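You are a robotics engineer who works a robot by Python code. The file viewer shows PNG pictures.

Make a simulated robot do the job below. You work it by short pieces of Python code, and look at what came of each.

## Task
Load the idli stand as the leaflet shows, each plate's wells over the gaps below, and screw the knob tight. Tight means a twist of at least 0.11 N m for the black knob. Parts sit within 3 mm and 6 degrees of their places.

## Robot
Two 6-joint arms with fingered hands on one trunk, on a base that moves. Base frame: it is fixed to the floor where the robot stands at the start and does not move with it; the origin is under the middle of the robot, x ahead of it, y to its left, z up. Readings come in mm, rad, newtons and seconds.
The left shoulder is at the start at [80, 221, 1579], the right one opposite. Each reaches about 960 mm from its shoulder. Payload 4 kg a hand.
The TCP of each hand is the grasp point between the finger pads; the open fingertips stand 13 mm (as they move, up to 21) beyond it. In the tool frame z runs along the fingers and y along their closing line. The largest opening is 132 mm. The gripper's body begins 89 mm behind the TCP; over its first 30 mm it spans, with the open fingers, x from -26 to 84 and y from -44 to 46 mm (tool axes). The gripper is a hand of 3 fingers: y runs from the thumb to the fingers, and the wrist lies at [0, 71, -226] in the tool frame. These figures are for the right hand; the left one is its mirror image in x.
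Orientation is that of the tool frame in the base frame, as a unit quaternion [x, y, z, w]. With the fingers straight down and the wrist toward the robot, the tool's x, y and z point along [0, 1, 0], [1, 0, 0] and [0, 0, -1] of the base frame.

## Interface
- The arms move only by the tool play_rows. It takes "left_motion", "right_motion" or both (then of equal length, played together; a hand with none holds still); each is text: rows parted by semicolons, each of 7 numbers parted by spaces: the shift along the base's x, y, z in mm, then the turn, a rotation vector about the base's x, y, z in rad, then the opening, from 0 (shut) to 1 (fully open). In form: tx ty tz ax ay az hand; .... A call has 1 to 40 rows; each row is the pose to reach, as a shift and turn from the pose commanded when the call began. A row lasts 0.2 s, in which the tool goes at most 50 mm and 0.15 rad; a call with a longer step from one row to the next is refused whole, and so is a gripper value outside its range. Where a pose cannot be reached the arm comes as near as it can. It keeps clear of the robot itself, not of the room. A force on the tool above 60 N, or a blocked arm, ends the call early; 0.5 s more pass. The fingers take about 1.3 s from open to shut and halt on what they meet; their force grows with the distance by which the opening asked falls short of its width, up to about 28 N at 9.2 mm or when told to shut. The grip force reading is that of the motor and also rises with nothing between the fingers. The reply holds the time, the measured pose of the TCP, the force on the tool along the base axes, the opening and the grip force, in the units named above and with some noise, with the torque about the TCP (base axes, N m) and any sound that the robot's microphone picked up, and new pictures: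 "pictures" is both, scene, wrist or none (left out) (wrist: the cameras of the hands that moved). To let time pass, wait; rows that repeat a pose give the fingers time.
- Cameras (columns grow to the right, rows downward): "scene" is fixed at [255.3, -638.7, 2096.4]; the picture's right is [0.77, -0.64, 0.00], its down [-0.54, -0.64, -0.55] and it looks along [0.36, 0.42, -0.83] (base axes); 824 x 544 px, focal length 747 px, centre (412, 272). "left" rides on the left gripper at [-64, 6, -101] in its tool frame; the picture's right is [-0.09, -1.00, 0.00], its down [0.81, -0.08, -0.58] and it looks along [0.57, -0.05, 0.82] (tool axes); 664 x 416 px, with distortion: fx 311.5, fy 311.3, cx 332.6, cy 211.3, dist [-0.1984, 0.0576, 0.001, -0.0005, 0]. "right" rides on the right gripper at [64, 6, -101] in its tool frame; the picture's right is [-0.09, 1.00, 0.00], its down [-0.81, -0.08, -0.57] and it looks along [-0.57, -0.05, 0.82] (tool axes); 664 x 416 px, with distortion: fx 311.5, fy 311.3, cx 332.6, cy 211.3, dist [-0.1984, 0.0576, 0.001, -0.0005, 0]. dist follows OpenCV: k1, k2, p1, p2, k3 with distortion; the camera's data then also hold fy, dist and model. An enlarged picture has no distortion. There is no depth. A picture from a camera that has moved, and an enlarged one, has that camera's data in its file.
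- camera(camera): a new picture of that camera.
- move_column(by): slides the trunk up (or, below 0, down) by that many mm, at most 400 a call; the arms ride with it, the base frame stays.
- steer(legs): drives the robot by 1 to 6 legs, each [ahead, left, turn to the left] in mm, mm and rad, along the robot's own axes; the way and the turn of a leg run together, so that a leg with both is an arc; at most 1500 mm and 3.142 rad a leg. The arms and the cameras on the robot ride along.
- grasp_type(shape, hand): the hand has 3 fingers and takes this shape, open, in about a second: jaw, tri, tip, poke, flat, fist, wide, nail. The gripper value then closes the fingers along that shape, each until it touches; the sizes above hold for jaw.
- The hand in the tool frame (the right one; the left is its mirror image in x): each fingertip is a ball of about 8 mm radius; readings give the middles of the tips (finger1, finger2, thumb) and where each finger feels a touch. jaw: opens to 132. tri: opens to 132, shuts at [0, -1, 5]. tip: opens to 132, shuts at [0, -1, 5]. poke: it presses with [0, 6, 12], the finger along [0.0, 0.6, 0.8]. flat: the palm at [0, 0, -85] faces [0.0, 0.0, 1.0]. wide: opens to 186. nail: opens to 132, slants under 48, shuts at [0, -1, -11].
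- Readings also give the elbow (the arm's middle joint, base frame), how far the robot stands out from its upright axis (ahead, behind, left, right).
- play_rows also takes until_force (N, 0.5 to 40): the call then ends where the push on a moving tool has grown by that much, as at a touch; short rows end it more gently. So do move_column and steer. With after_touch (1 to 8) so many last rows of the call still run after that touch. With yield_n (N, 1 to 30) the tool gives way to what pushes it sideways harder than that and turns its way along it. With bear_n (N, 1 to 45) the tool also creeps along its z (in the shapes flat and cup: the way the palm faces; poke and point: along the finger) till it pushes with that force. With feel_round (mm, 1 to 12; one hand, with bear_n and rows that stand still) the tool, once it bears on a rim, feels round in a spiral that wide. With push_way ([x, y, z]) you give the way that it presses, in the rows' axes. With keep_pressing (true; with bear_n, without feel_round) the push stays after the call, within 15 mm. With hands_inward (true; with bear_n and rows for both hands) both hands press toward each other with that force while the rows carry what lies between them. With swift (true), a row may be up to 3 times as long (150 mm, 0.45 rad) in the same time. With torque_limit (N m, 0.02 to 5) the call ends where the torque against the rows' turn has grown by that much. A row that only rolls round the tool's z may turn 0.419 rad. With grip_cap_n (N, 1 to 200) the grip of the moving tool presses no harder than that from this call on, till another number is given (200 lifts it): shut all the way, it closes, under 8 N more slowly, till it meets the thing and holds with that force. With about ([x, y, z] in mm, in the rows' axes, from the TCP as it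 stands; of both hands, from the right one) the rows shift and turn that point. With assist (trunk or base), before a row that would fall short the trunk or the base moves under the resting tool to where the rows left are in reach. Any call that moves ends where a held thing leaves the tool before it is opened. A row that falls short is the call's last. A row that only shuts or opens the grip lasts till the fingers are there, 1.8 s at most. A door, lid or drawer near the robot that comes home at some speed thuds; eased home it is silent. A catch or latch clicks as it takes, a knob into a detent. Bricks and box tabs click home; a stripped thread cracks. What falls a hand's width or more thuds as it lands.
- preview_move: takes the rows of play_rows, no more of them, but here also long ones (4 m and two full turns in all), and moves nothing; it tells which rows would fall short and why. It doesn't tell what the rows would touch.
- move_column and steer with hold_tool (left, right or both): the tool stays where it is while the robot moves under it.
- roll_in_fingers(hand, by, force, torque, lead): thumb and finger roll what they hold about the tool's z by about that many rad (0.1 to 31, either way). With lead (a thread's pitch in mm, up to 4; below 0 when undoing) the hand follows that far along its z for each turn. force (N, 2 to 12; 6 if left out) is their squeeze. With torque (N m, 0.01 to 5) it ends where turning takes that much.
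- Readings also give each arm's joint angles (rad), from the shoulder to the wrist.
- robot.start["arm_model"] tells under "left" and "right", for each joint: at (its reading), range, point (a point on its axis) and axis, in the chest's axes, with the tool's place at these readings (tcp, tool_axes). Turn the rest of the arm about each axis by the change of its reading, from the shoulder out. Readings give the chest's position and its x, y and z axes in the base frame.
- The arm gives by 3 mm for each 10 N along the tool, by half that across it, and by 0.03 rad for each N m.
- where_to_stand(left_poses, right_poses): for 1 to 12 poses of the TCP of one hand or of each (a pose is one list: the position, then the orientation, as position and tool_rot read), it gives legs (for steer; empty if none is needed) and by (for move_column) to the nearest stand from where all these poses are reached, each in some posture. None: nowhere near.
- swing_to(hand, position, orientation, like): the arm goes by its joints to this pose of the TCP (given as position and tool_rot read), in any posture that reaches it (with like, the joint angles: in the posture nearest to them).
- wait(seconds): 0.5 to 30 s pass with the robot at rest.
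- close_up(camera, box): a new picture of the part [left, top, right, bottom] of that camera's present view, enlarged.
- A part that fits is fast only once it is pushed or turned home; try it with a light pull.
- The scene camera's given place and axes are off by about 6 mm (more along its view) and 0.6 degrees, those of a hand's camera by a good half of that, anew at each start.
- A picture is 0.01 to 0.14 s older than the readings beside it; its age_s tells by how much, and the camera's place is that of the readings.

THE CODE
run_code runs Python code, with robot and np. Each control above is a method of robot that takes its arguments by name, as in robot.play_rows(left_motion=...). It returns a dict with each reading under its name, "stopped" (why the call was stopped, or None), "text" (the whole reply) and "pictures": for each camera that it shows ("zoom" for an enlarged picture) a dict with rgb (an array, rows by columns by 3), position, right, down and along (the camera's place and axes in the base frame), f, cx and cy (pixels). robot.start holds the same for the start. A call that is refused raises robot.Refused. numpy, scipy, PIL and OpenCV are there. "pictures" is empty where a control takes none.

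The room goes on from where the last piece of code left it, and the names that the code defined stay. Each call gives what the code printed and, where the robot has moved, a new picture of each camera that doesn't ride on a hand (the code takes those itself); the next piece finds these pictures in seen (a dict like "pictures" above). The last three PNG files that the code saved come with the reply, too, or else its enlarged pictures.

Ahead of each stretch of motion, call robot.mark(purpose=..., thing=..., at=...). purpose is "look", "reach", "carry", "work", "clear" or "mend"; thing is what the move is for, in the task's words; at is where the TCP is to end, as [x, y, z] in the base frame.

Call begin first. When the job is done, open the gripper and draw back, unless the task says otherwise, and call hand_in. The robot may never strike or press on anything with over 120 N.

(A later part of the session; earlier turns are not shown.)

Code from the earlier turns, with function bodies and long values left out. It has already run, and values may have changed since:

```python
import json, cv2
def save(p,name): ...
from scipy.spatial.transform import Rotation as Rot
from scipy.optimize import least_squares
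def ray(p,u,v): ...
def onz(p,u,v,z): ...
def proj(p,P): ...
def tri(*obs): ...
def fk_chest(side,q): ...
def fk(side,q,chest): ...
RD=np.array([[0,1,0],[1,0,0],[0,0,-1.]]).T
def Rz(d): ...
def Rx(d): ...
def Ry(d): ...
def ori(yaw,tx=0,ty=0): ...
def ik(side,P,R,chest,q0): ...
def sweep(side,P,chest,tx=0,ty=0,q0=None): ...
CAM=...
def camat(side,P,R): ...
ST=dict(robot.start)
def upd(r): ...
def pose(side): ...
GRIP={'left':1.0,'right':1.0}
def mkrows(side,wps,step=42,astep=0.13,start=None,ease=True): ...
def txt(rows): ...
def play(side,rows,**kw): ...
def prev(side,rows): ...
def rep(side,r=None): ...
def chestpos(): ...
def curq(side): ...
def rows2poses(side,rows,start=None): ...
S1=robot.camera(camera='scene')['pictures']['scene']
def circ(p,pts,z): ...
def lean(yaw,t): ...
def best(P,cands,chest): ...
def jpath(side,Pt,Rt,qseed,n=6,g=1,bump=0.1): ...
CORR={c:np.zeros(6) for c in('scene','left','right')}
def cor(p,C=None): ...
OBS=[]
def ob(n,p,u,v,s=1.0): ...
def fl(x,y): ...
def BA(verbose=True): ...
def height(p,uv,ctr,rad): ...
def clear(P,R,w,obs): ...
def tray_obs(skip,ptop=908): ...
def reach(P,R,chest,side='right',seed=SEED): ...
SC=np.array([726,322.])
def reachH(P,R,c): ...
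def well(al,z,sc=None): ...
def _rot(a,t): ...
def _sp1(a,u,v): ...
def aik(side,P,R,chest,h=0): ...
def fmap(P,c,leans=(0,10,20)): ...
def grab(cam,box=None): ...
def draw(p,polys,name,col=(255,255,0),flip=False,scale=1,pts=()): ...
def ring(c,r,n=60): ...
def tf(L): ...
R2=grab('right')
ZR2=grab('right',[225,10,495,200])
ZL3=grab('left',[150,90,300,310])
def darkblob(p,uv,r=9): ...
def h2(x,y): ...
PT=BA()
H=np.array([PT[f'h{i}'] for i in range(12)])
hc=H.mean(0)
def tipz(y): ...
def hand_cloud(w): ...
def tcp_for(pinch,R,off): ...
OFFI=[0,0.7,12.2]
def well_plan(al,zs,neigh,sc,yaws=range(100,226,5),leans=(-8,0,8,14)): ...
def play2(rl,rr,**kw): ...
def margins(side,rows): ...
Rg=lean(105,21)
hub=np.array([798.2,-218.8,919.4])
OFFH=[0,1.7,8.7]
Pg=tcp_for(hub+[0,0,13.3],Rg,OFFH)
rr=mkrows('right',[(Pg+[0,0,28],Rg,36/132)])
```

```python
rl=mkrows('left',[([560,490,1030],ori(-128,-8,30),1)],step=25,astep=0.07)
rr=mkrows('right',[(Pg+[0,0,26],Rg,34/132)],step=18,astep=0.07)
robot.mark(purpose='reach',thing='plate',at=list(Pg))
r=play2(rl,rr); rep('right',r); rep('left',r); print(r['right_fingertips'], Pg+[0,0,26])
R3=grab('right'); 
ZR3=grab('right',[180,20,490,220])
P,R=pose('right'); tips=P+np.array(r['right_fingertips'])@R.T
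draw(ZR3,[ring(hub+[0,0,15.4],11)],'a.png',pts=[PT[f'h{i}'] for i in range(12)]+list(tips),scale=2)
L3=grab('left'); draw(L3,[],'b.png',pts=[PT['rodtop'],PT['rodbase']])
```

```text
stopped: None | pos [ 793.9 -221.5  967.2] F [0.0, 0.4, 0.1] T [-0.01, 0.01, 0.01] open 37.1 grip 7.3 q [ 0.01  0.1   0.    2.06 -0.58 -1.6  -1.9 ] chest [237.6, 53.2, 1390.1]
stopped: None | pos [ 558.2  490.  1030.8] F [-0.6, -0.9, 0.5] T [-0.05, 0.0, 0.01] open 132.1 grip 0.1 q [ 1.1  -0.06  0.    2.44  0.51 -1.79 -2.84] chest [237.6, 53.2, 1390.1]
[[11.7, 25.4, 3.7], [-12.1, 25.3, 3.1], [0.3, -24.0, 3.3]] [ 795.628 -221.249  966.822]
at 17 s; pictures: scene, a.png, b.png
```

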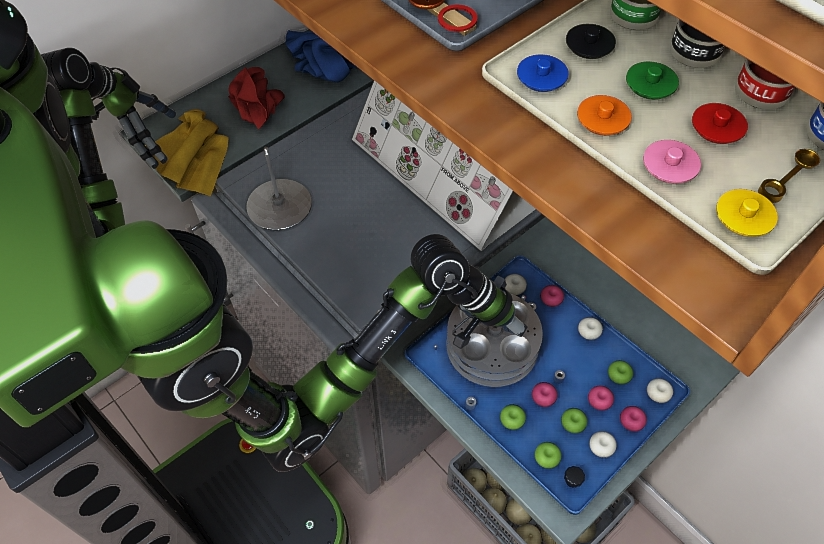

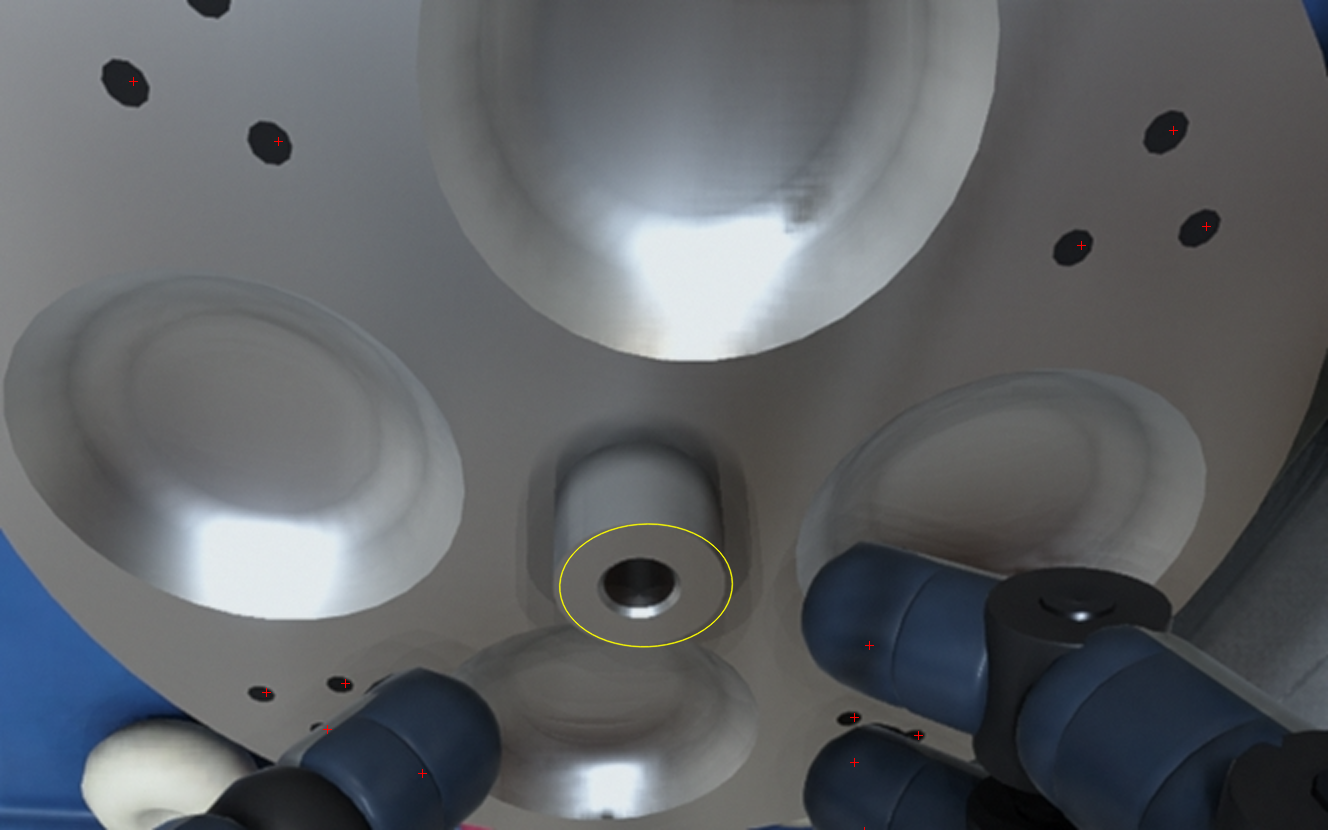

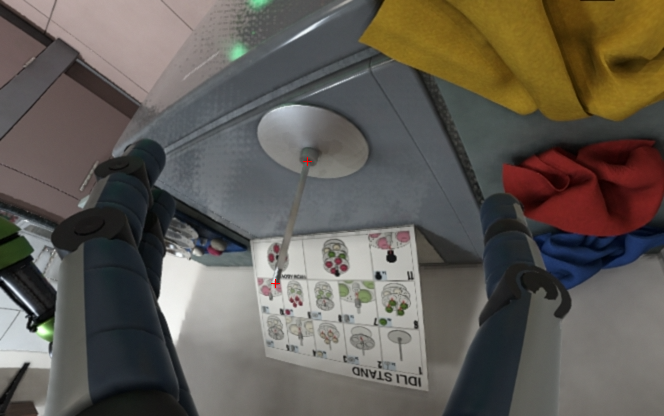

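```python
r=robot.preview_move(right_motion='0 0 0 0 0 0 0.2576'); print(r)
def ball(c,C,r=8):
    d=np.array(C)-c['position']; d/=np.linalg.norm(d); a=np.cross(d,[0,0,1.]); a/=np.linalg.norm(a); b=np.cross(d,a); t=np.linspace(0,2*np.pi,40)
    return np.array(C)+r*(np.outer(np.cos(t),a)+np.outer(np.sin(t),b))
Zt=grab('right',[230,120,440,260]); c=cor(Zt)
draw(Zt,[ball(c,t) for t in tips],'a.png',scale=2)
P2=np.array([734.5,-248.2,1028.4]); 
c=cor(R2); B=np.array([R2['right'],R2['down'],R2['along']]).T; Bt=np.array([CAM['right'][k] for k in('right','down','along')]).T
Rr=B@np.linalg.inv(Bt); Pr=R2['position']-Rr@CAM['right']['p']; print(Pr)
draw(R2,[ball(c,Pr+Rr@np.array(t)) for t in robot.start['right_fingertips']],'b.png',scale=2)
```

```text
{'stopped': None, 'text': 'every row is in reach\nright fingertips at the last pose, as now bent (base frame): [[780.0, -198.0, 959.0], [801.0, -192.0, 967.0], [803.0, -243.0, 964.0]]', 'every row is in reach': '', 'right fingertips at the last pose, as now bent (base frame)': [[780.0, -198.0, 959.0], [801.0, -192.0, 967.0], [803.0, -243.0, 964.0]], 'pictures': {}}
[ 732.864 -248.014 1027.208]
at 17 s; pictures: scene, a.png, b.png
```

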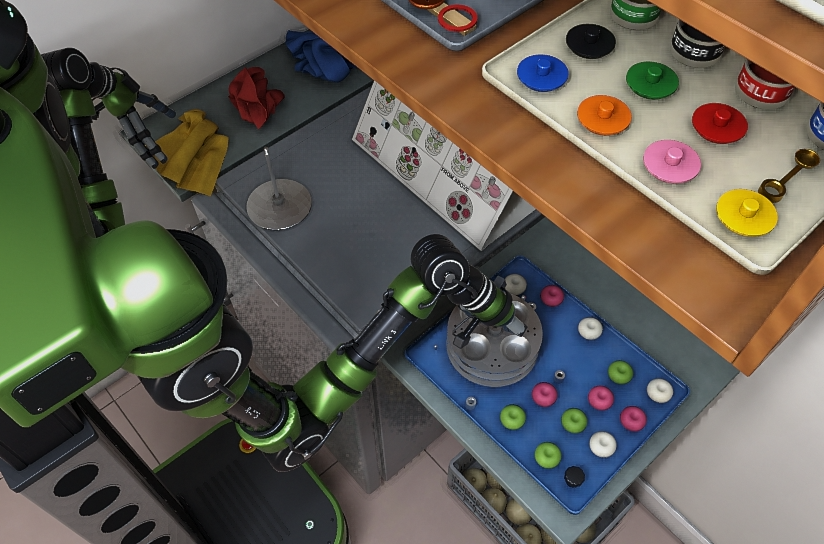

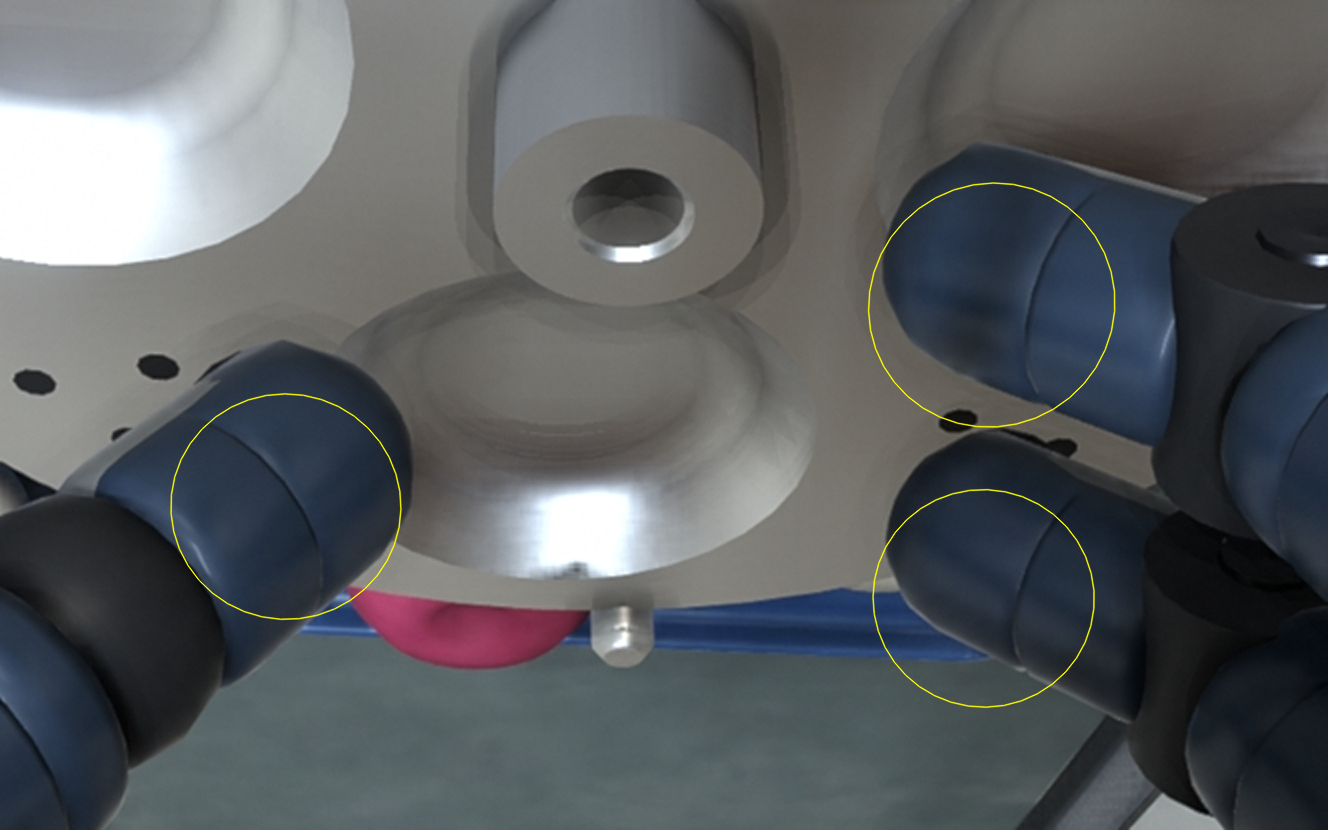

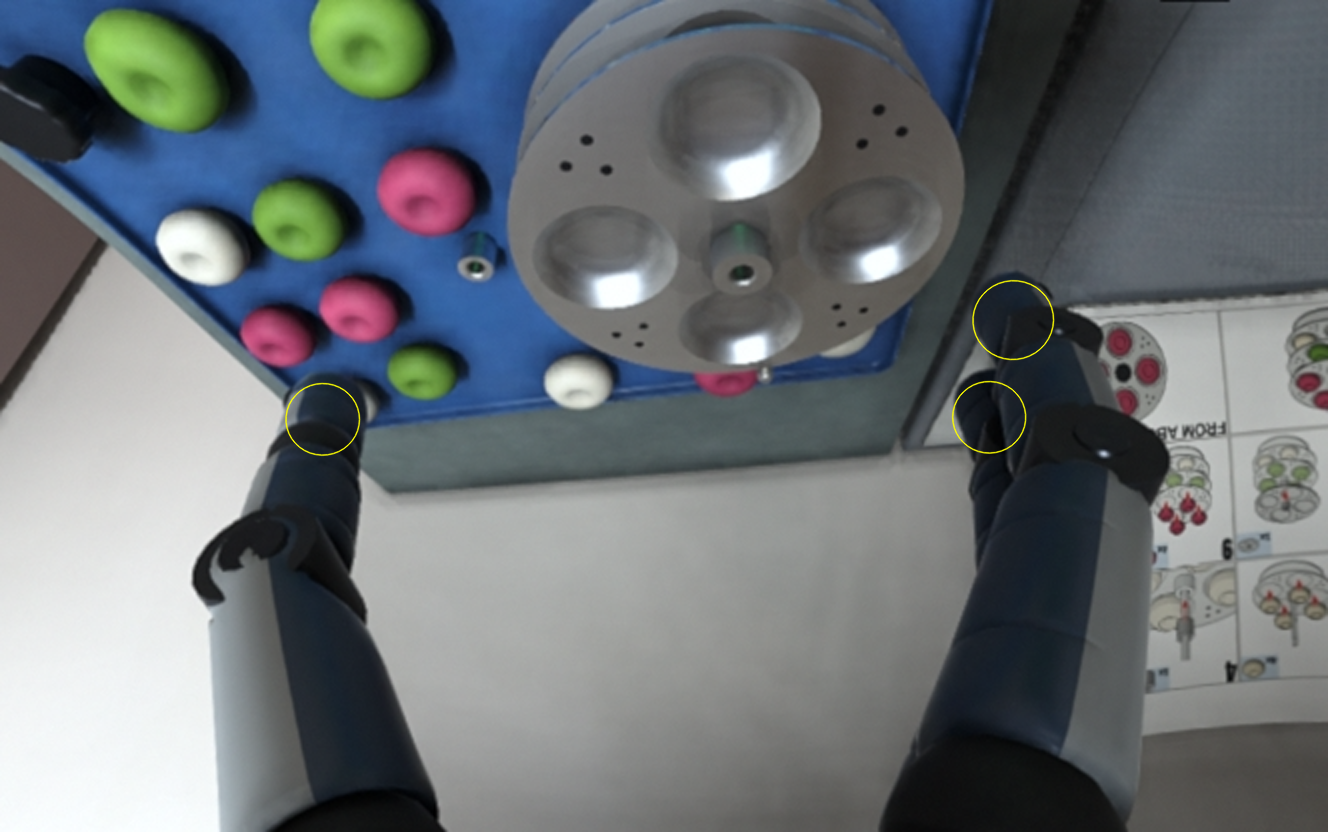

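```python
FIX=[]
for t,uv in zip(tips,[(992,266),(987,550),(300,462)]): FIX.append((Zt,t.copy(),*h2(*uv),6.0))
for i in range(12):
    uv=proj(cor(ZR3),PT[f'h{i}']); 
    if i in(3,4,5,6,8): d=darkblob(ZR3,uv,17)
    elif i in(9,11,0): d=darkblob(ZR3,uv,9)
    else: d=None
    if d: ob(f'h{i}',ZR3,*d,1.5)
ob('hubtop',Zt,*h2(630,213),3); ob('pinT',Zt,*h2(622,648),5)
ZL4=grab('left',[230,90,390,300]); draw(ZL4,[],'a.png',pts=[PT['rodtop'],PT['rodbase'],PT['leafBR']],scale=2)
def BA(verbose=True):
    names=sorted({o[0] for o in OBS}); names=[n for n in names if sum(o[0]==n and o[4]<100 for o in OBS)>1]
    X0=[tri(*[(cor(o[1]),o[2],o[3]) for o in OBS if o[0]==n and o[4]<100])[0] for n in names]
    cams=['scene','left','right']; sig={'scene':[6,6,9,.0105,.0105,.0105],'left':[3.5]*3+[.006]*3,'right':[3.5]*3+[.006]*3}
    use=[o for o in OBS if o[0] in names]
    keys=sorted({tuple(np.round(o[1]['position'],0)) for o in use if o[1]['cam']!='scene'})
    def kidx(p): return keys.index(tuple(np.round(p['position'],0))) if p['cam']!='scene' else None
    nk=len(keys); ki={id(o[1]):kidx(o[1]) for o in use}; ni=[names.index(o[0]) for o in use]
    def f(x):
        C={c:x[6*i:6*i+6] for i,c in enumerate(cams)}; D=x[18:18+6*nk].reshape(-1,6); P=x[18+6*nk:].reshape(-1,3); res=[]; cache={}
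        for (n,p,u,v,s),j in zip(use,ni):
            if id(p) not in cache:
                k=ki[id(p)]; cache[id(p)]=cor(p,{p['cam']:C[p['cam']]+(D[k] if k is not None else 0)})
            res+=list((proj(cache[id(p)],P[j])-[u,v])/s)
        for p,X,u,v,s in FIX: res+=list((proj(cor(p,C),X)-[u,v])/s)
        for c in cams: res+=list(C[c]/sig[c])
        res+=list((D/np.array([.4,.4,.4,.001,.001,.001])).ravel())
        return np.array(res)
    s=least_squares(f,np.r_[np.concatenate([CORR[c] for c in cams]),np.zeros(6*nk),np.ravel(X0)],loss='soft_l1',f_scale=2,x_scale='jac')
    for i,c in enumerate(cams): CORR[c]=s.x[6*i:6*i+6].copy()
    PT={n:s.x[18+6*nk:].reshape(-1,3)[i] for i,n in enumerate(names)}
    if verbose:
        for c in cams: print(c,CORR[c][:3],np.degrees(CORR[c][3:]))
        rr=s.fun[:2*len(use)].reshape(-1,2)
        print('rms',np.sqrt((rr**2).mean()),[(o[0],o[1]['cam'],x.round(1).tolist()) for o,x in zip(use,rr) if np.abs(x).max()>2],'fix',s.fun[2*len(use):2*len(use)+2*len(FIX)].round(1))
    return PT
PT=BA()
for n in('hubtop','spA','spB','pinT','rodtop','rodbase','h0','h3','h6','h9','cntR','leafBR'): print(n,PT[n].round(1))
H=np.array([PT[f'h{i}'] for i in range(12)]); hc=H.mean(0); print(hc,np.hypot(*(H-hc)[:,:2].T).round(1))
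```

```text
scene [-0.868 -2.719 -5.355] [ 0.536 -0.107  0.595]
left [ 1.864 -0.366  0.094] [ 0.548 -0.05   0.093]
right [ 0.66   1.363 -6.278] [-0.143  0.257 -0.146]
rms 0.37192009262223275 [('cntR', 'scene', [-2.9, 1.0])] fix [-0.3 -0.  -0.4  0.5  0.1  0.3]
hubtop [ 797.9 -220.   938.4]
spA [ 687.9 -279.1  872.9]
spB [ 846.1 -345.8  872.2]
pinT [ 885.3 -205.3  927.4]
rodtop [ 696.3  333.2 1025.9]
rodbase [696.4 332.6 876.2]
h0 [ 838.1 -176.4  923.9]
h3 [ 754.2 -178.9  923. ]
h6 [ 757.1 -264.1  923.2]
h9 [ 841.7 -261.1  923.3]
cntR [ 639.7 -558.2  850.1]
leafBR [938.7 -40.7 852.9]
[ 797.818 -220.036  923.287] [59.4 72.3 71.6 60.  72.1 72.  60.  72.  72.1 60.1 71.8 72.1]
at 17 s; pictures: a.png
```

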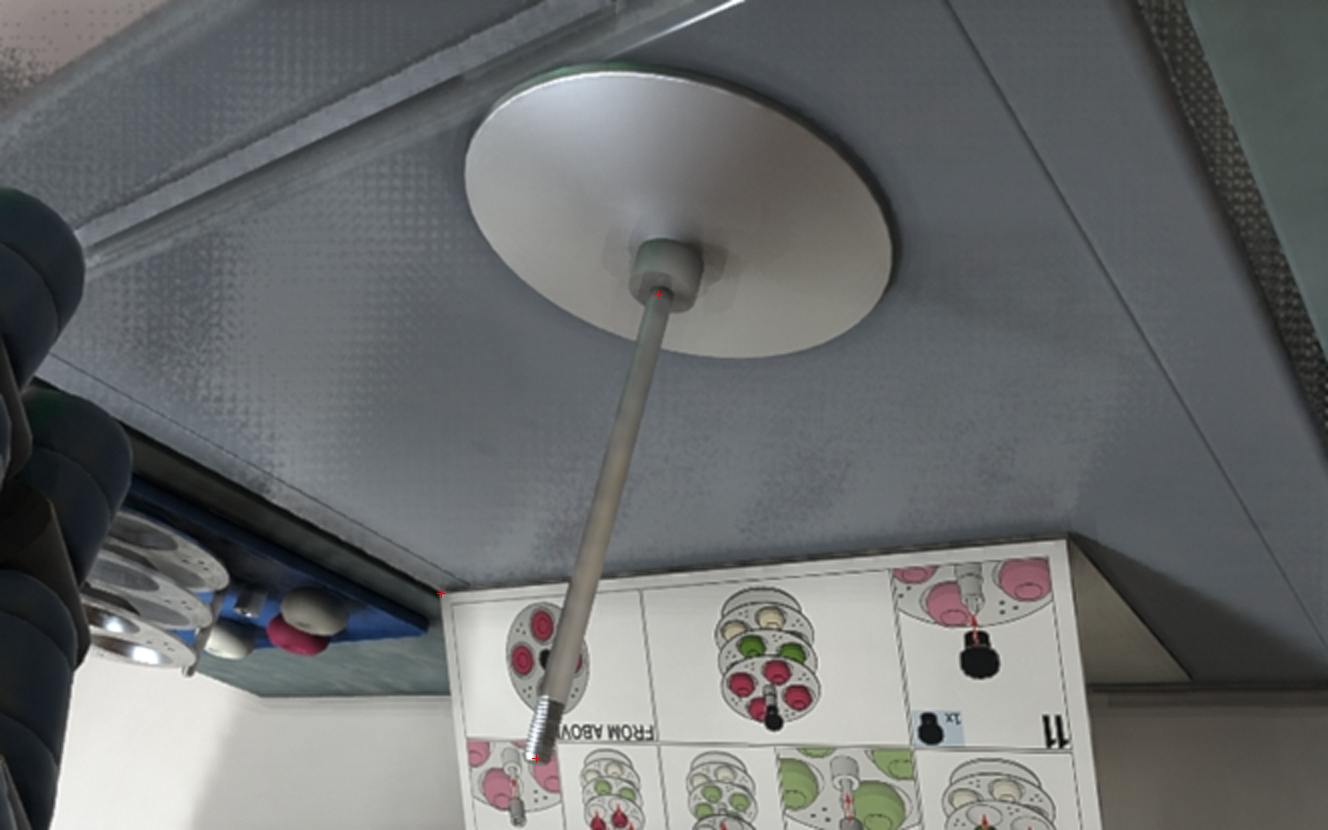

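```python
def tipz(y): return 4.0
hub=np.array([797.85,-220.0,923.3]); OFFH=[0,2.0,3.8]
Pg=tcp_for(hub+[0,0,13.0],Rg,OFFH)
rows=mkrows('right',[(Pg+[0,0,10],Rg,34/132),(Pg,Rg,34/132)],step=10)
r=play('right',rows,until_force=3); rep('right',r); print(Pg,r['right_fingertips'])
Zg=grab('right',[230,110,440,250]); save(Zg,'a.png')
```

```text
stopped: None | pos [ 798.8 -221.7  940.3] F [0.1, -0.4, 1.4] T [0.03, 0.04, 0.03] open 34.6 grip 0.1 q [ 0.02  0.08  0.    2.   -0.57 -1.53 -1.86] chest [237.4, 53.5, 1390.2]
[ 797.052 -222.284  939.848] [[11.9, 25.4, 5.0], [-12.1, 24.1, 5.0], [-0.2, -26.0, 3.9]]
at 19 s; pictures: scene, a.png
```

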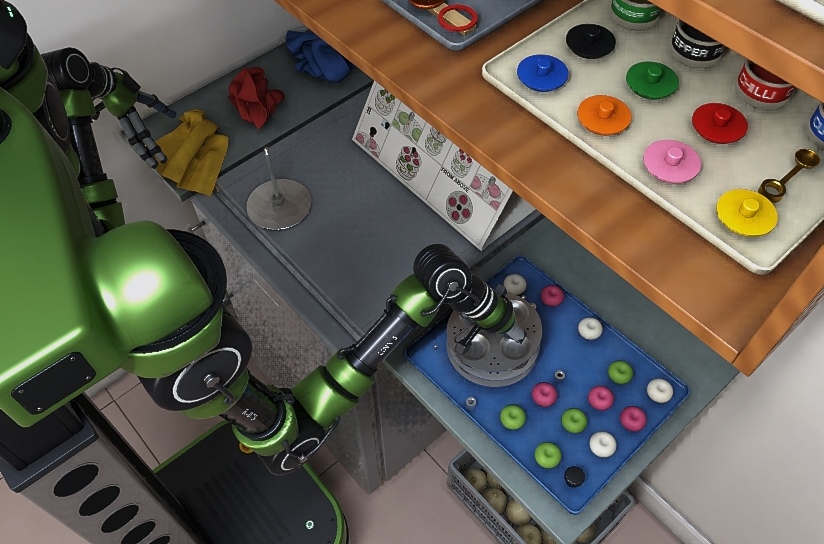

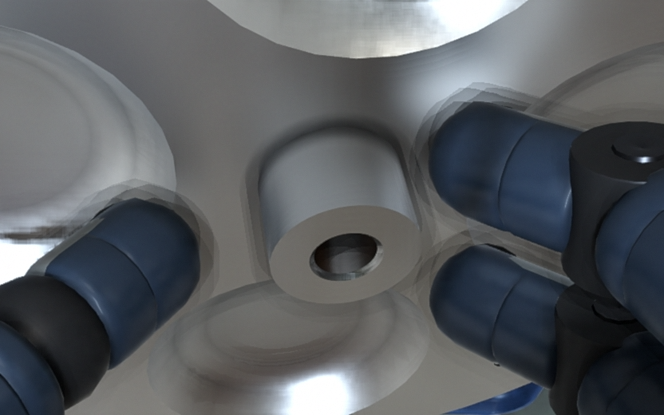

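```python
r=play('right',[[-1.5,-0.4,0.2,0,0,0,30/132],[-1.5,-0.4,0.2,0,0,0,0]],grip_cap_n=16); rep('right',r); print(r['right_fingertips']); print(r['text'])
Zg=grab('right',[230,110,440,250]); save(Zg,'a.png')
```

```text
stopped: stopped in row 2 (right hand): the held thing left the tool; the commanded pose is now the measured one | pos [ 797.  -221.2  939.3] F [-0.4, 0.3, 0.6] T [0.03, 0.02, 0.02] open 23.4 grip 11.4 q [ 0.02  0.08  0.    2.   -0.57 -1.53 -1.86] chest [237.5, 53.4, 1390.1]
[[12.5, 17.3, 4.2], [-12.5, 14.9, 2.3], [-0.2, -14.1, 0.9]]
time_s: 20.3
left_position: [559.8, 488.7, 1030.0]
left_tool_rot: [0.917, -0.3, 0.221, 0.145]
left_wrist_force: [-0.2, -0.6, 0.6]
left_torque: [0.01, 0.0, 0.01]
left_opening: 132.1
left_grip_force: 0.0
left_shape: jaw
left_fingertips: [[-12.2, 73.7, 5.2], [11.9, 74.2, 4.4], [-0.5, -74.7, 4.8]]
left_joint angles: [1.101, -0.056, 0.0, 2.431, 0.517, -1.791, -2.847]
left_elbow: [323.2, 289.4, 1015.5]
right_position: [797.0, -221.2, 939.3]
right_tool_rot: [-0.128, 0.975, 0.027, 0.179]
right_wrist_force: [-0.4, 0.3, 0.6]
right_torque: [0.03, 0.02, 0.02]
right_opening: 23.4
right_grip_force: 11.4
right_shape: jaw
right_fingertips: [[12.5, 17.3, 4.2], [-12.5, 14.9, 2.3], [-0.2, -14.1, 0.9]]
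right_touch: [[10.5, 12.8, 8.3], [-8.2, 10.0, 4.2], [1.3, -7.1, 2.6]]
right_joint angles: [0.019, 0.077, 0.0, 1.998, -0.567, -1.534, -1.855]
right_elbow: [381.4, -169.3, 1017.7]
right joints allow a turn about the tool's z of: [0.698, -1.047]
trunk travel left (down, up): [-643.0, 197.0]
robot x, y, heading: [236.2, 52.0, 0.0]
stands out: [580.0, 290.0, 543.0, 340.0]
chest position: [237.5, 53.4, 1390.1]
chest axes: [[1.0, 0.0, -0.0014], [0.0, 1.0, -0.0005], [0.0014, 0.0005, 1.0]]
stopped in row 2 (right hand): the held thing left the tool; the commanded pose is now the measured one
at 20 s; pictures: scene, a.png
```

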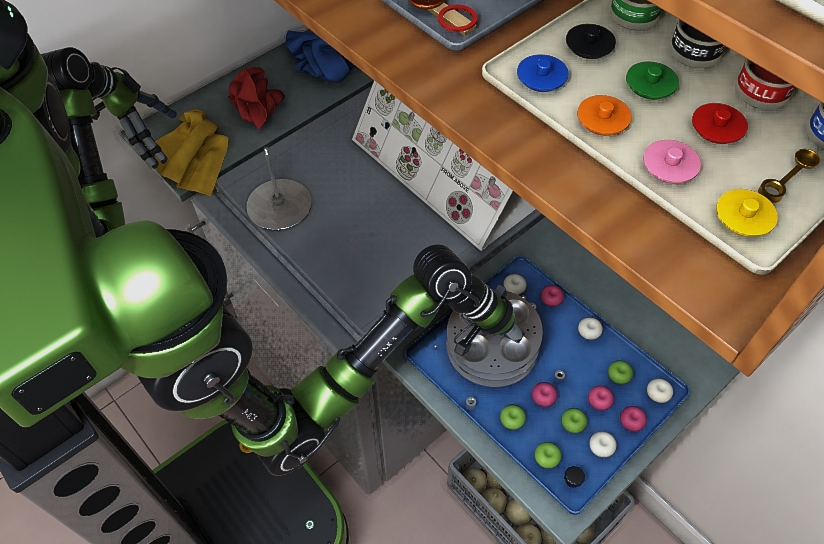

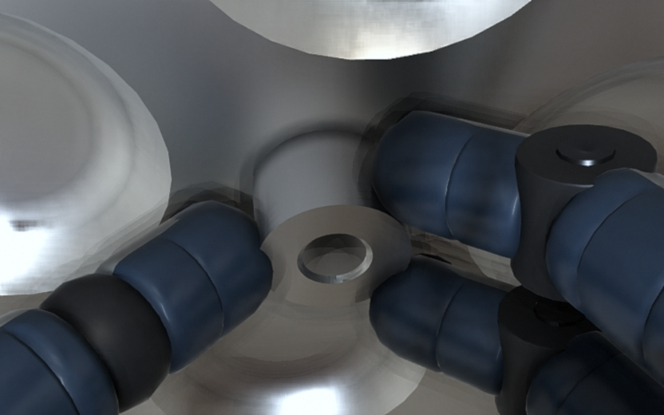

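```python
def ori2(yaw,t,tx=0): return Rz(yaw)@RD@Ry(-t)@Rx(tx)
Rg=ori2(105,13,-5)
def grasp_pose(xy,zlow,R,hubloc=(0,1.5,3.8),tips=((12,17,4.6),(-12,17,4.6),(0,-19,3.8))):
    P=np.r_[xy,0]-R@np.array(hubloc); P[2]=0
    P[2]=zlow-min((R@np.array(t))[2] for t in tips); return P
Pg=grasp_pose(hub[:2],931.5,Rg); print(Pg,[(Pg+Rg@np.array(t)).round(1) for t in ((12,17,4.6),(-12,17,4.6),(0,-19,3.8))])
robot.mark(purpose='mend',thing='plate',at=list(Pg))
P0,R0=pose('right')
rv=Rot.from_matrix(Rg@R0.T).as_rotvec()
rows=[[0,0,0,0,0,0,30/132],np.r_[(Pg-P0)*.5,rv*.5,30/132],np.r_[Pg-P0,rv,30/132],np.r_[Pg-P0,rv,0]]
r=play('right',rows,grip_cap_n=16); rep('right',r); print(r['right_fingertips'],r.get('right_touch'))
def touches():
    P,R=pose('right')
    for t,c in zip(ST['right_fingertips'],ST.get('right_touch',[])):
        if c is None or len(c)<3: print('  none'); continue
        d=R@(np.array(c)-t); print('  tip',(P+R@np.array(t)).round(1),'normal down deg',round(np.degrees(np.arcsin(-d[2]/np.linalg.norm(d)))))
touches()
Zg=grab('right',[230,110,440,250]); save(Zg,'a.png')
```

```text
[ 797.528 -221.976  937.221] [array([ 782.4, -208.1,  931.5]), array([ 805. , -202. ,  936.9]), array([ 803.5, -239.6,  931.9])]
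stopped: None | pos [ 796.6 -220.9  939.8] F [-1.1, 1.5, 4.1] T [-0.01, 0.04, -0.04] open 15.6 grip 0.2 q [ 0.04  0.17  0.    1.92 -0.52 -1.66 -1.97] chest [237.3, 53.5, 1390.2]
[[12.1, 14.7, 5.1], [-11.6, 15.1, 5.8], [0.5, -17.9, 3.8]] [[16.5, 13.8, 14.5], [-7.9, 10.2, 4.3], [4.9, -16.3, 11.8]]
  tip [ 782.1 -209.2  933.3] normal down deg 78
  tip [ 804.5 -202.7  938.1] normal down deg -2
  tip [ 801.9 -237.6  934.5] normal down deg 69
at 23 s; pictures: scene, a.png
```

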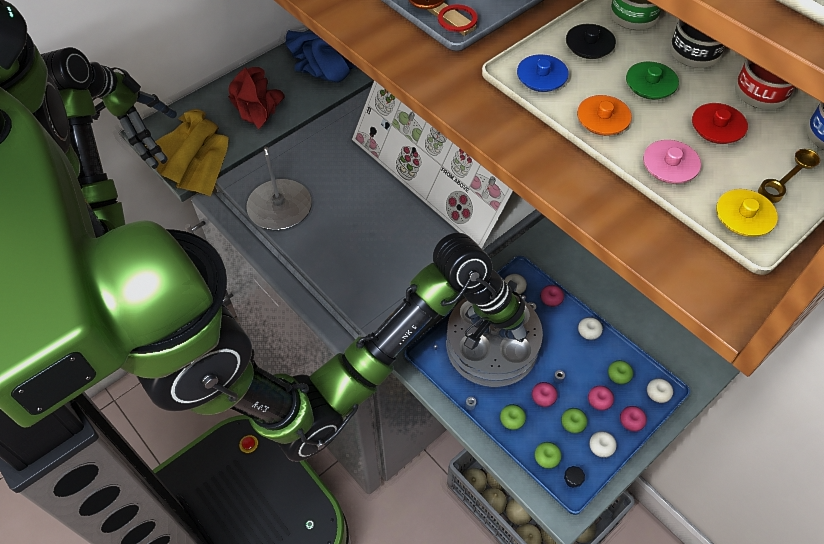

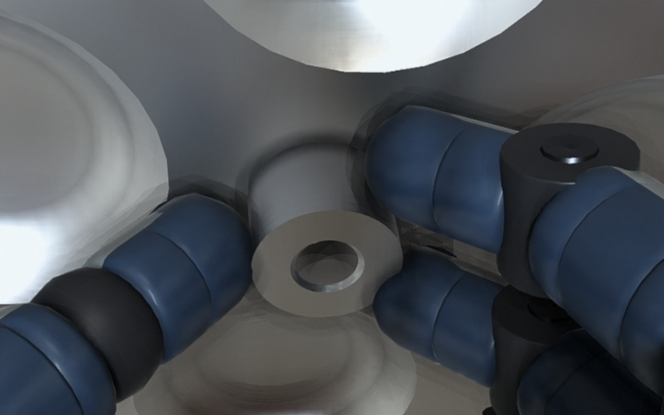

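```python
r=play('right',[[0,0,2.5,0,0,0,0],[0,0,2.5,0,0,0,0],[0,0,2.5,0,0,0,0]]); rep('right',r); print(r['right_fingertips'],r.get('right_touch')); touches()
Zg=grab('right',[230,110,440,250]); save(Zg,'a.png')
```

```text
stopped: None | pos [ 797.4 -221.9  939.9] F [0.5, 0.7, -1.2] T [0.01, -0.03, 0.02] open 15.5 grip 11.4 q [ 0.04  0.17  0.    1.92 -0.52 -1.67 -1.97] chest [237.9, 53.2, 1390.1]
[[12.4, 11.1, 3.8], [-12.4, 13.4, 4.4], [0.0, -16.3, 3.4]] [[6.6, 8.0, 5.1], [-8.0, 9.6, 3.9], [1.2, -8.6, 2.8]]
  tip [ 783.4 -213.9  934.4] normal down deg 2
  tip [ 806.2 -205.3  939.6] normal down deg 8
  tip [ 802.6 -237.   935.2] normal down deg -7
at 24 s; pictures: scene, a.png
```

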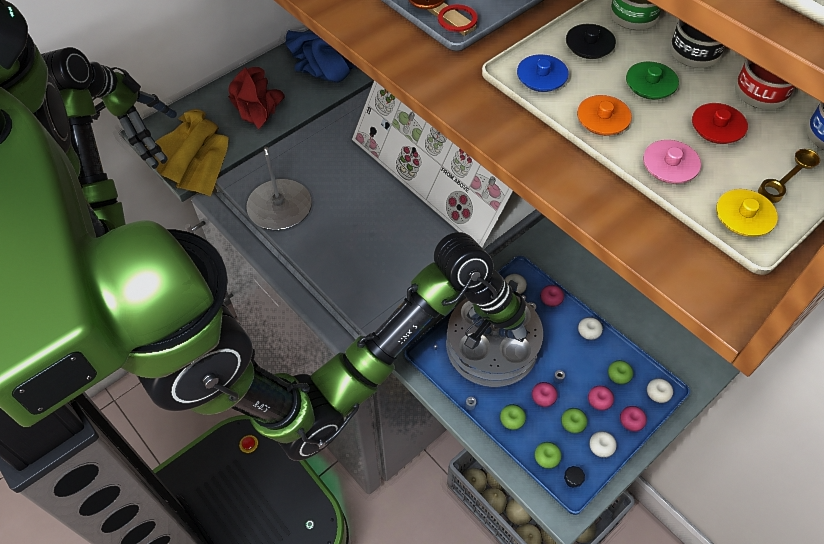

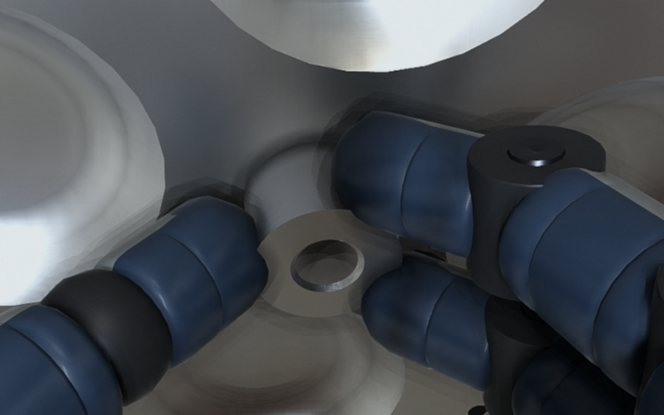

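```python
robot.mark(purpose='carry',thing='plate',at=[696,333,1060])
r=play('right',[[0,0,z,0,0,0,0] for z in(5,13,23,35,48,58)]); rep('right',r); touches()
HM=np.array([[r_*np.cos(np.radians(a+k*90)),r_*np.sin(np.radians(a+k*90)),0] for k in range(4) for r_,a in((60,45),(72,40),(72,50))])
def blobs(p,thr=0.62,amin=4,amax=900):
    g=cv2.GaussianBlur(p['rgb'].astype(np.float32).mean(2),(0,0),0.6); bg=cv2.medianBlur(np.clip(g,0,255).astype('uint8'),31).astype(np.float32)
    m=((g<thr*bg)&(bg>40)).astype('uint8'); n,lab,st,ce=cv2.connectedComponentsWithStats(m); out=[]
    for i in range(1,n):
        x,y,w,h,a=st[i]
        if amin<=a<=amax and a>0.5*w*h and max(w,h)<4*min(w,h):
            ys,xs=np.nonzero(cv2.dilate((lab==i).astype('uint8'),np.ones((3,3)))); wt=np.clip(bg[ys,xs]-g[ys,xs],0,None); out.append([(xs*wt).sum()/wt.sum(),(ys*wt).sum()/wt.sum()])
    return np.array(out).reshape(-1,2)
def fit_plate(pics,C0,R0,gate=(14,6,2.5),prior=(4,4,4,.1,.1,.2),extra=(),verbose=True):
    B=[blobs(p) for p in pics]; cs=[cor(p) for p in pics]; x=np.zeros(6)
    def model(x,M): return C0+x[:3]+M@(Rot.from_rotvec(x[3:]).as_matrix()@R0).T
    for g in gate:
        M=[]
        for c,b in zip(cs,B):
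            if not len(b): continue
            for i,uv in enumerate(proj(c,model(x,HM))):
                d=np.linalg.norm(b-uv,axis=1)
                if d.min()<g: M.append((c,HM[i],b[d.argmin()],i))
        def f(x): return np.r_[np.ravel([(proj(c,model(x,m))-uv)/.5 for c,m,uv,_ in M]),np.ravel([(proj(cor(p),model(x,np.array(m,float)))-uv)/s for p,m,uv,s in extra]),x/prior]
        s=least_squares(f,x,loss='soft_l1'); x=s.x
    R=Rot.from_rotvec(x[3:]).as_matrix()@R0; C=C0+x[:3]
    if verbose: print('holes',[m[3] for m in M],'rms px',round(float(np.sqrt((s.fun[:2*len(M)]**2).mean()))*.5,2),'C',C.round(2),'tilt',np.degrees(R[:2,2]).round(2),'az',round(float(np.degrees(np.arctan2(R[1,0],R[0,0]))),2))
    return C,R
def plate_polys(C,R):
    out=[C+ring([0,0,0],85)@R.T,C+ring([0,0,15.2],11)@R.T,C+ring([0,0,15.2],5)@R.T]
    for k in range(4): out.append(C+ring([51*np.cos(k*np.pi/2),51*np.sin(k*np.pi/2),0],27.5)@R.T)
    return out
p=grab('right'); P,R=pose('right')
C,Rp=fit_plate([p],np.array([797.8,-220,923.3])+(P-[797.4,-221.9,939.9]),Rz(2.2))
draw(p,plate_polys(C,Rp),'a.png',pts=C+HM@Rp.T,scale=2)
```

```text
stopped: None | pos [ 796.2 -221.9  997.3] F [-0.3, -0.2, -1.1] T [-0.03, 0.01, -0.01] open 14.8 grip 15.5 q [ 0.04  0.25  0.    2.01 -0.53 -1.81 -2.05] chest [237.9, 53.4, 1391.1]
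  tip [ 783.  -213.7  991.4] normal down deg -3
  tip [ 804.7 -204.8  996. ] normal down deg 11
  tip [ 801.4 -235.6  993.4] normal down deg 0
holes [1, 3, 4, 5, 6, 7, 8] rms px 0.14 C [ 797.18 -221.98  982.77] tilt [-0.09  3.26] az -1.53
at 25 s; pictures: scene, a.png
```

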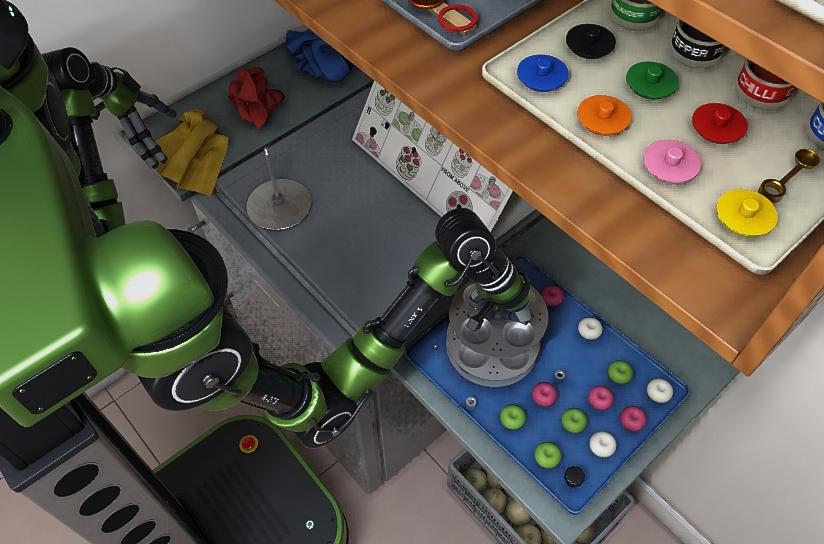

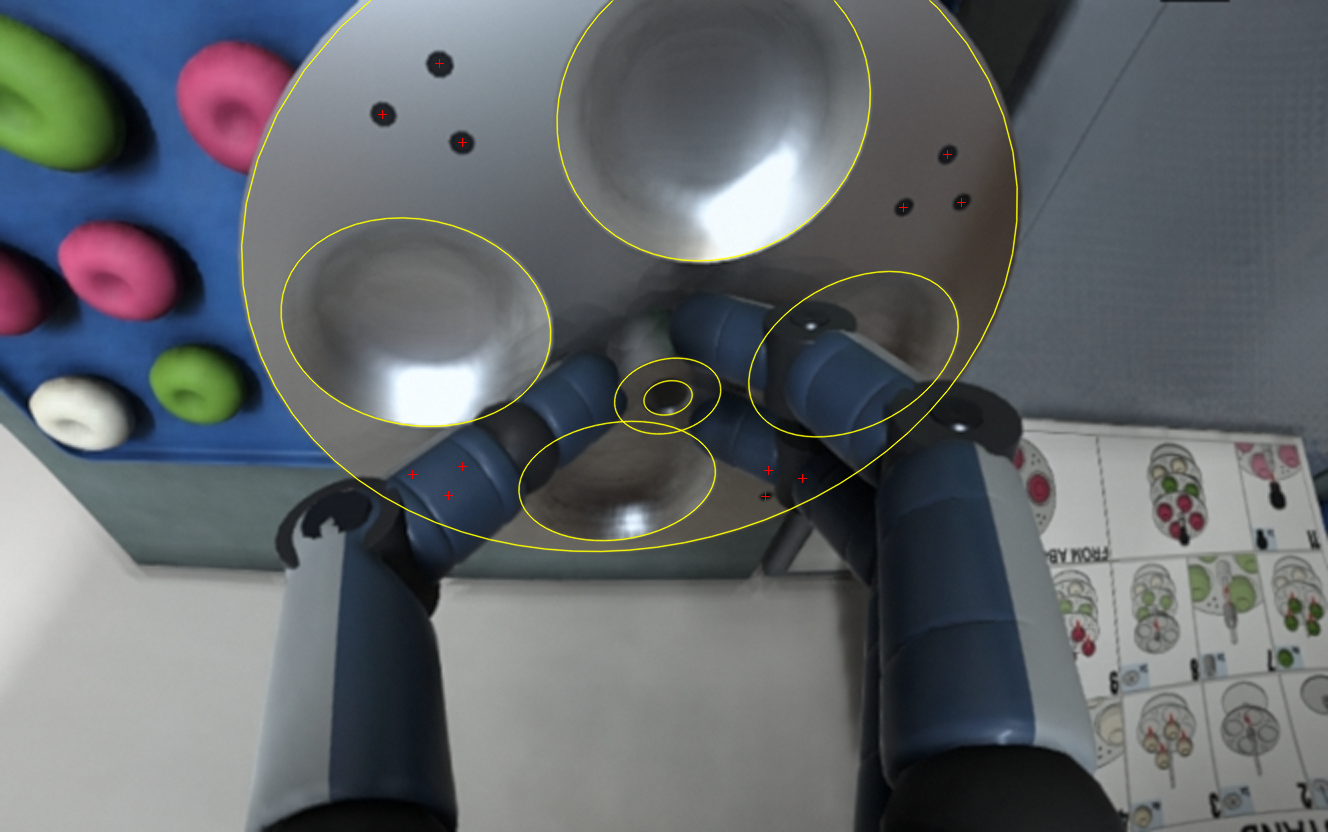

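```python
def inhand(C,Rp):
    P,R=pose('right'); return R.T@(C-P),R.T@Rp
def hand_for(C,Rp,IH):
    R=Rp@IH[1].T; return np.array(C,float)-R@IH[0],R
IH=inhand(C,Rp)
ROD=np.array([696.3,333.0]); RT=1026.0
w=[(*hand_for([795,-110,1012],Rz(25),IH),0),(*hand_for([765,80,1048],Rz(52),IH),0),(*hand_for([715,260,1058],Rz(57),IH),0),(*hand_for([*ROD,1055],Rz(57),IH),0)]
rows=mkrows('right',w,step=40); print(len(rows),margins('right',rows)); print(w[-1][1][:,2],w[-1][0])
r=prev('right',rows)
```

```text
17 [0.19, 0.19, 0.19, 0.18, 0.17, 0.16, 0.15, 0.14, 0.14, 0.15, 0.15, 0.15, 0.15, 0.17, 0.19, 0.21, 0.22]
[-0.067  0.266 -0.962] [ 696.443  331.795 1069.514]
every row is in reach
right fingertips at the last pose, as now bent (base frame): [[684.0, 325.0, 1064.0], [688.0, 348.0, 1071.0], [713.0, 329.0, 1066.0]]
at 25 s; pictures: scene
```

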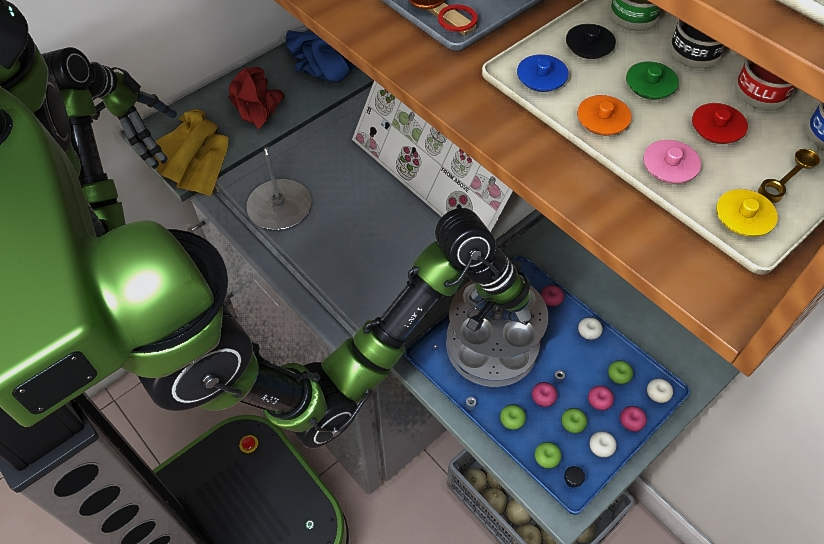

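```python
r=play('right',rows); rep('right',r); touches()
P,R=pose('right'); pr=grab('right')
C,Rp=fit_plate([pr],P+R@IH[0],R@IH[1])
def box(cam_pic,X,hw,hh=None):
    uv=proj(cor(cam_pic),np.array(X,float)); hh=hh or hw*0.63; return [uv[0]-hw,uv[1]-hh,uv[0]+hw,uv[1]+hh]
pl=grab('left'); zl=grab('left',box(pl,[*ROD,1040],100)); draw(zl,plate_polys(C,Rp)[:3]+[np.array([[*ROD,876],[*ROD,1026]])],'a.png',pts=C+HM@Rp.T,scale=2,flip=True)
zs=grab('scene',box(S1,[*ROD,1000],85,60)); draw(zs,plate_polys(C,Rp)[:1]+[np.array([[*ROD,876],[*ROD,1026]])],'b.png',pts=C+HM@Rp.T)
```

```text
stopped: None | pos [ 698.7  331.8 1070.6] F [0.2, 0.5, -1.2] T [-0.02, 0.01, 0.02] open 12.3 grip 16.5 q [-0.94  0.68  0.    1.53 -0.46 -1.78 -2.02] chest [237.9, 55.2, 1389.6]
  tip [ 683.4  324.  1064.6] normal down deg 5
  tip [ 691.2  347.1 1070.9] normal down deg 77
  tip [ 710.9  328.2 1066.5] normal down deg 9
holes [3, 4, 5, 6, 7, 8] rms px 0.05 C [ 698.6   331.66 1052.71] tilt [-6.36 11.65] az 53.38
at 30 s; pictures: scene, a.png, b.png
```

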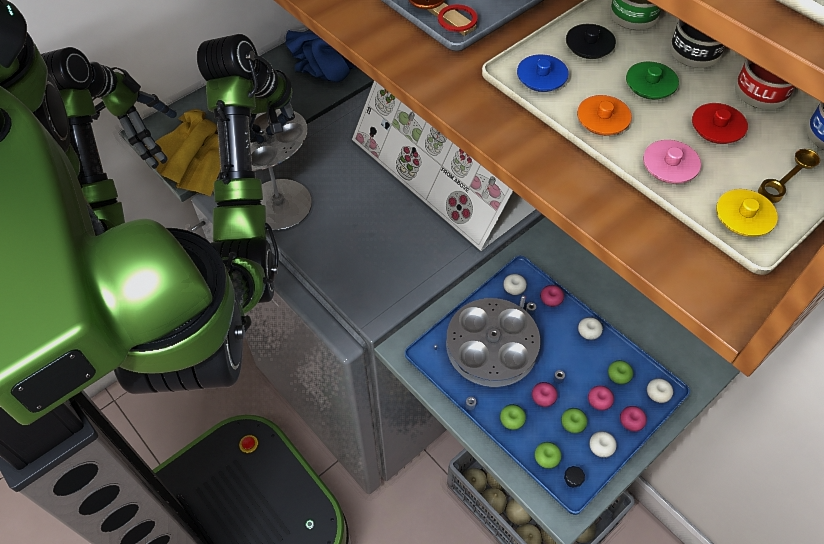

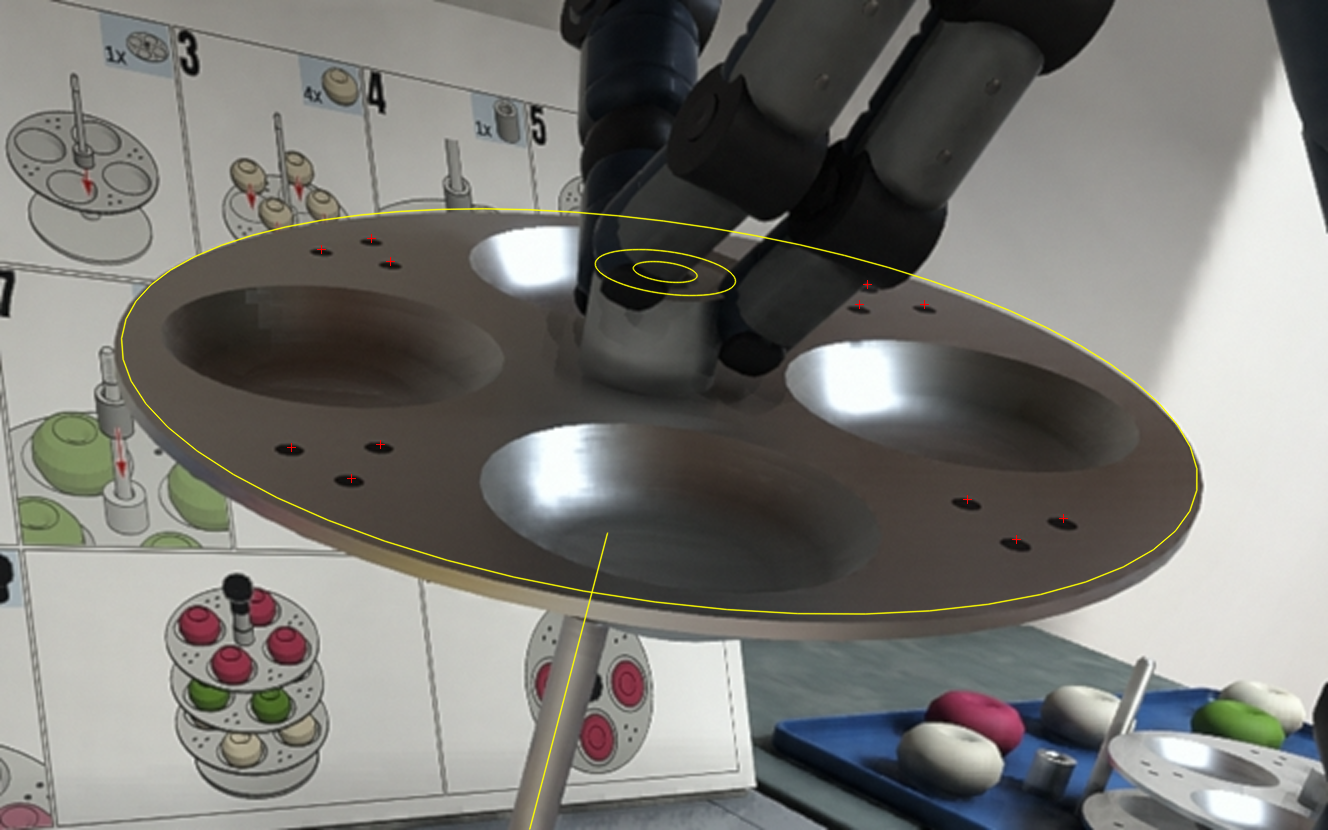

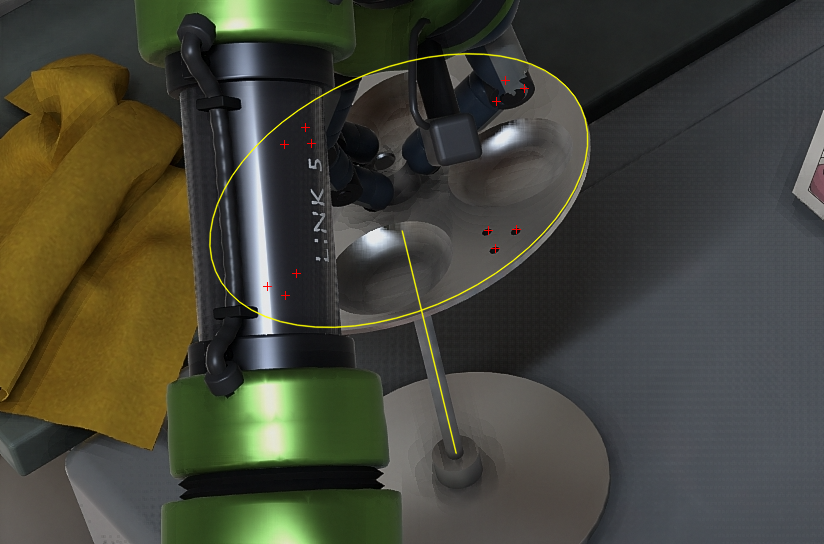

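```python
def relrows(side,wps,**k): return mkrows(side,wps,**k)
IH=inhand(C,Rp)
Pt,Rt=hand_for([*ROD,1044],Rz(55),IH); print(Pt,Rt[:,2],aik('right',Pt,Rt,chestpos()),aik('right',Pt-[0,0,160],Rt,chestpos()))
rows=mkrows('right',[(Pt,Rt,0)],step=10,astep=0.09,ease=False)
r=play('right',rows); rep('right',r); touches()
P,R=pose('right'); pr=grab('right'); zl=grab('left',box(pl,[*ROD,1040],100))
C,Rp=fit_plate([pr],P+R@IH[0],R@IH[1])
draw(zl,plate_polys(C,Rp)[:3]+[np.array([[*ROD,876],[*ROD,1026]])],'a.png',pts=C+HM@Rp.T,scale=2,flip=True)
draw(pr,plate_polys(C,Rp),'b.png',pts=C+HM@Rp.T,scale=2)
print('boss',C-13.5*Rp[:,2])
```

```text
[ 698.443  329.535 1061.419] [-0.183  0.453 -0.872] (array([-0.848,  0.614,  0.   ,  1.608, -0.2  , -1.722, -1.958]), np.float64(0.28484873865322435)) (array([-0.849,  0.463,  0.   ,  1.367, -0.204, -1.338, -1.879]), np.float64(0.6687465121956393))
stopped: None | pos [ 698.5  330.1 1062.1] F [0.4, -0.1, -2.1] T [-0.02, -0.01, -0.04] open 11.8 grip 15.5 q [-0.85  0.61  0.    1.61 -0.21 -1.72 -1.95] chest [238.0, 54.9, 1389.6]
  tip [ 683.5  323.1 1056.5] normal down deg 8
  tip [ 692.6  344.7 1066.1] normal down deg 73
  tip [ 710.8  328.6 1055.5] normal down deg -1
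holes [3, 4, 5, 6, 7, 8] rms px 0.51 C [ 694.62  334.54 1043.64] tilt [1.65 0.25] az 55.37
boss [ 694.233  334.483 1030.141]
at 31 s; pictures: scene, a.png, b.png
```

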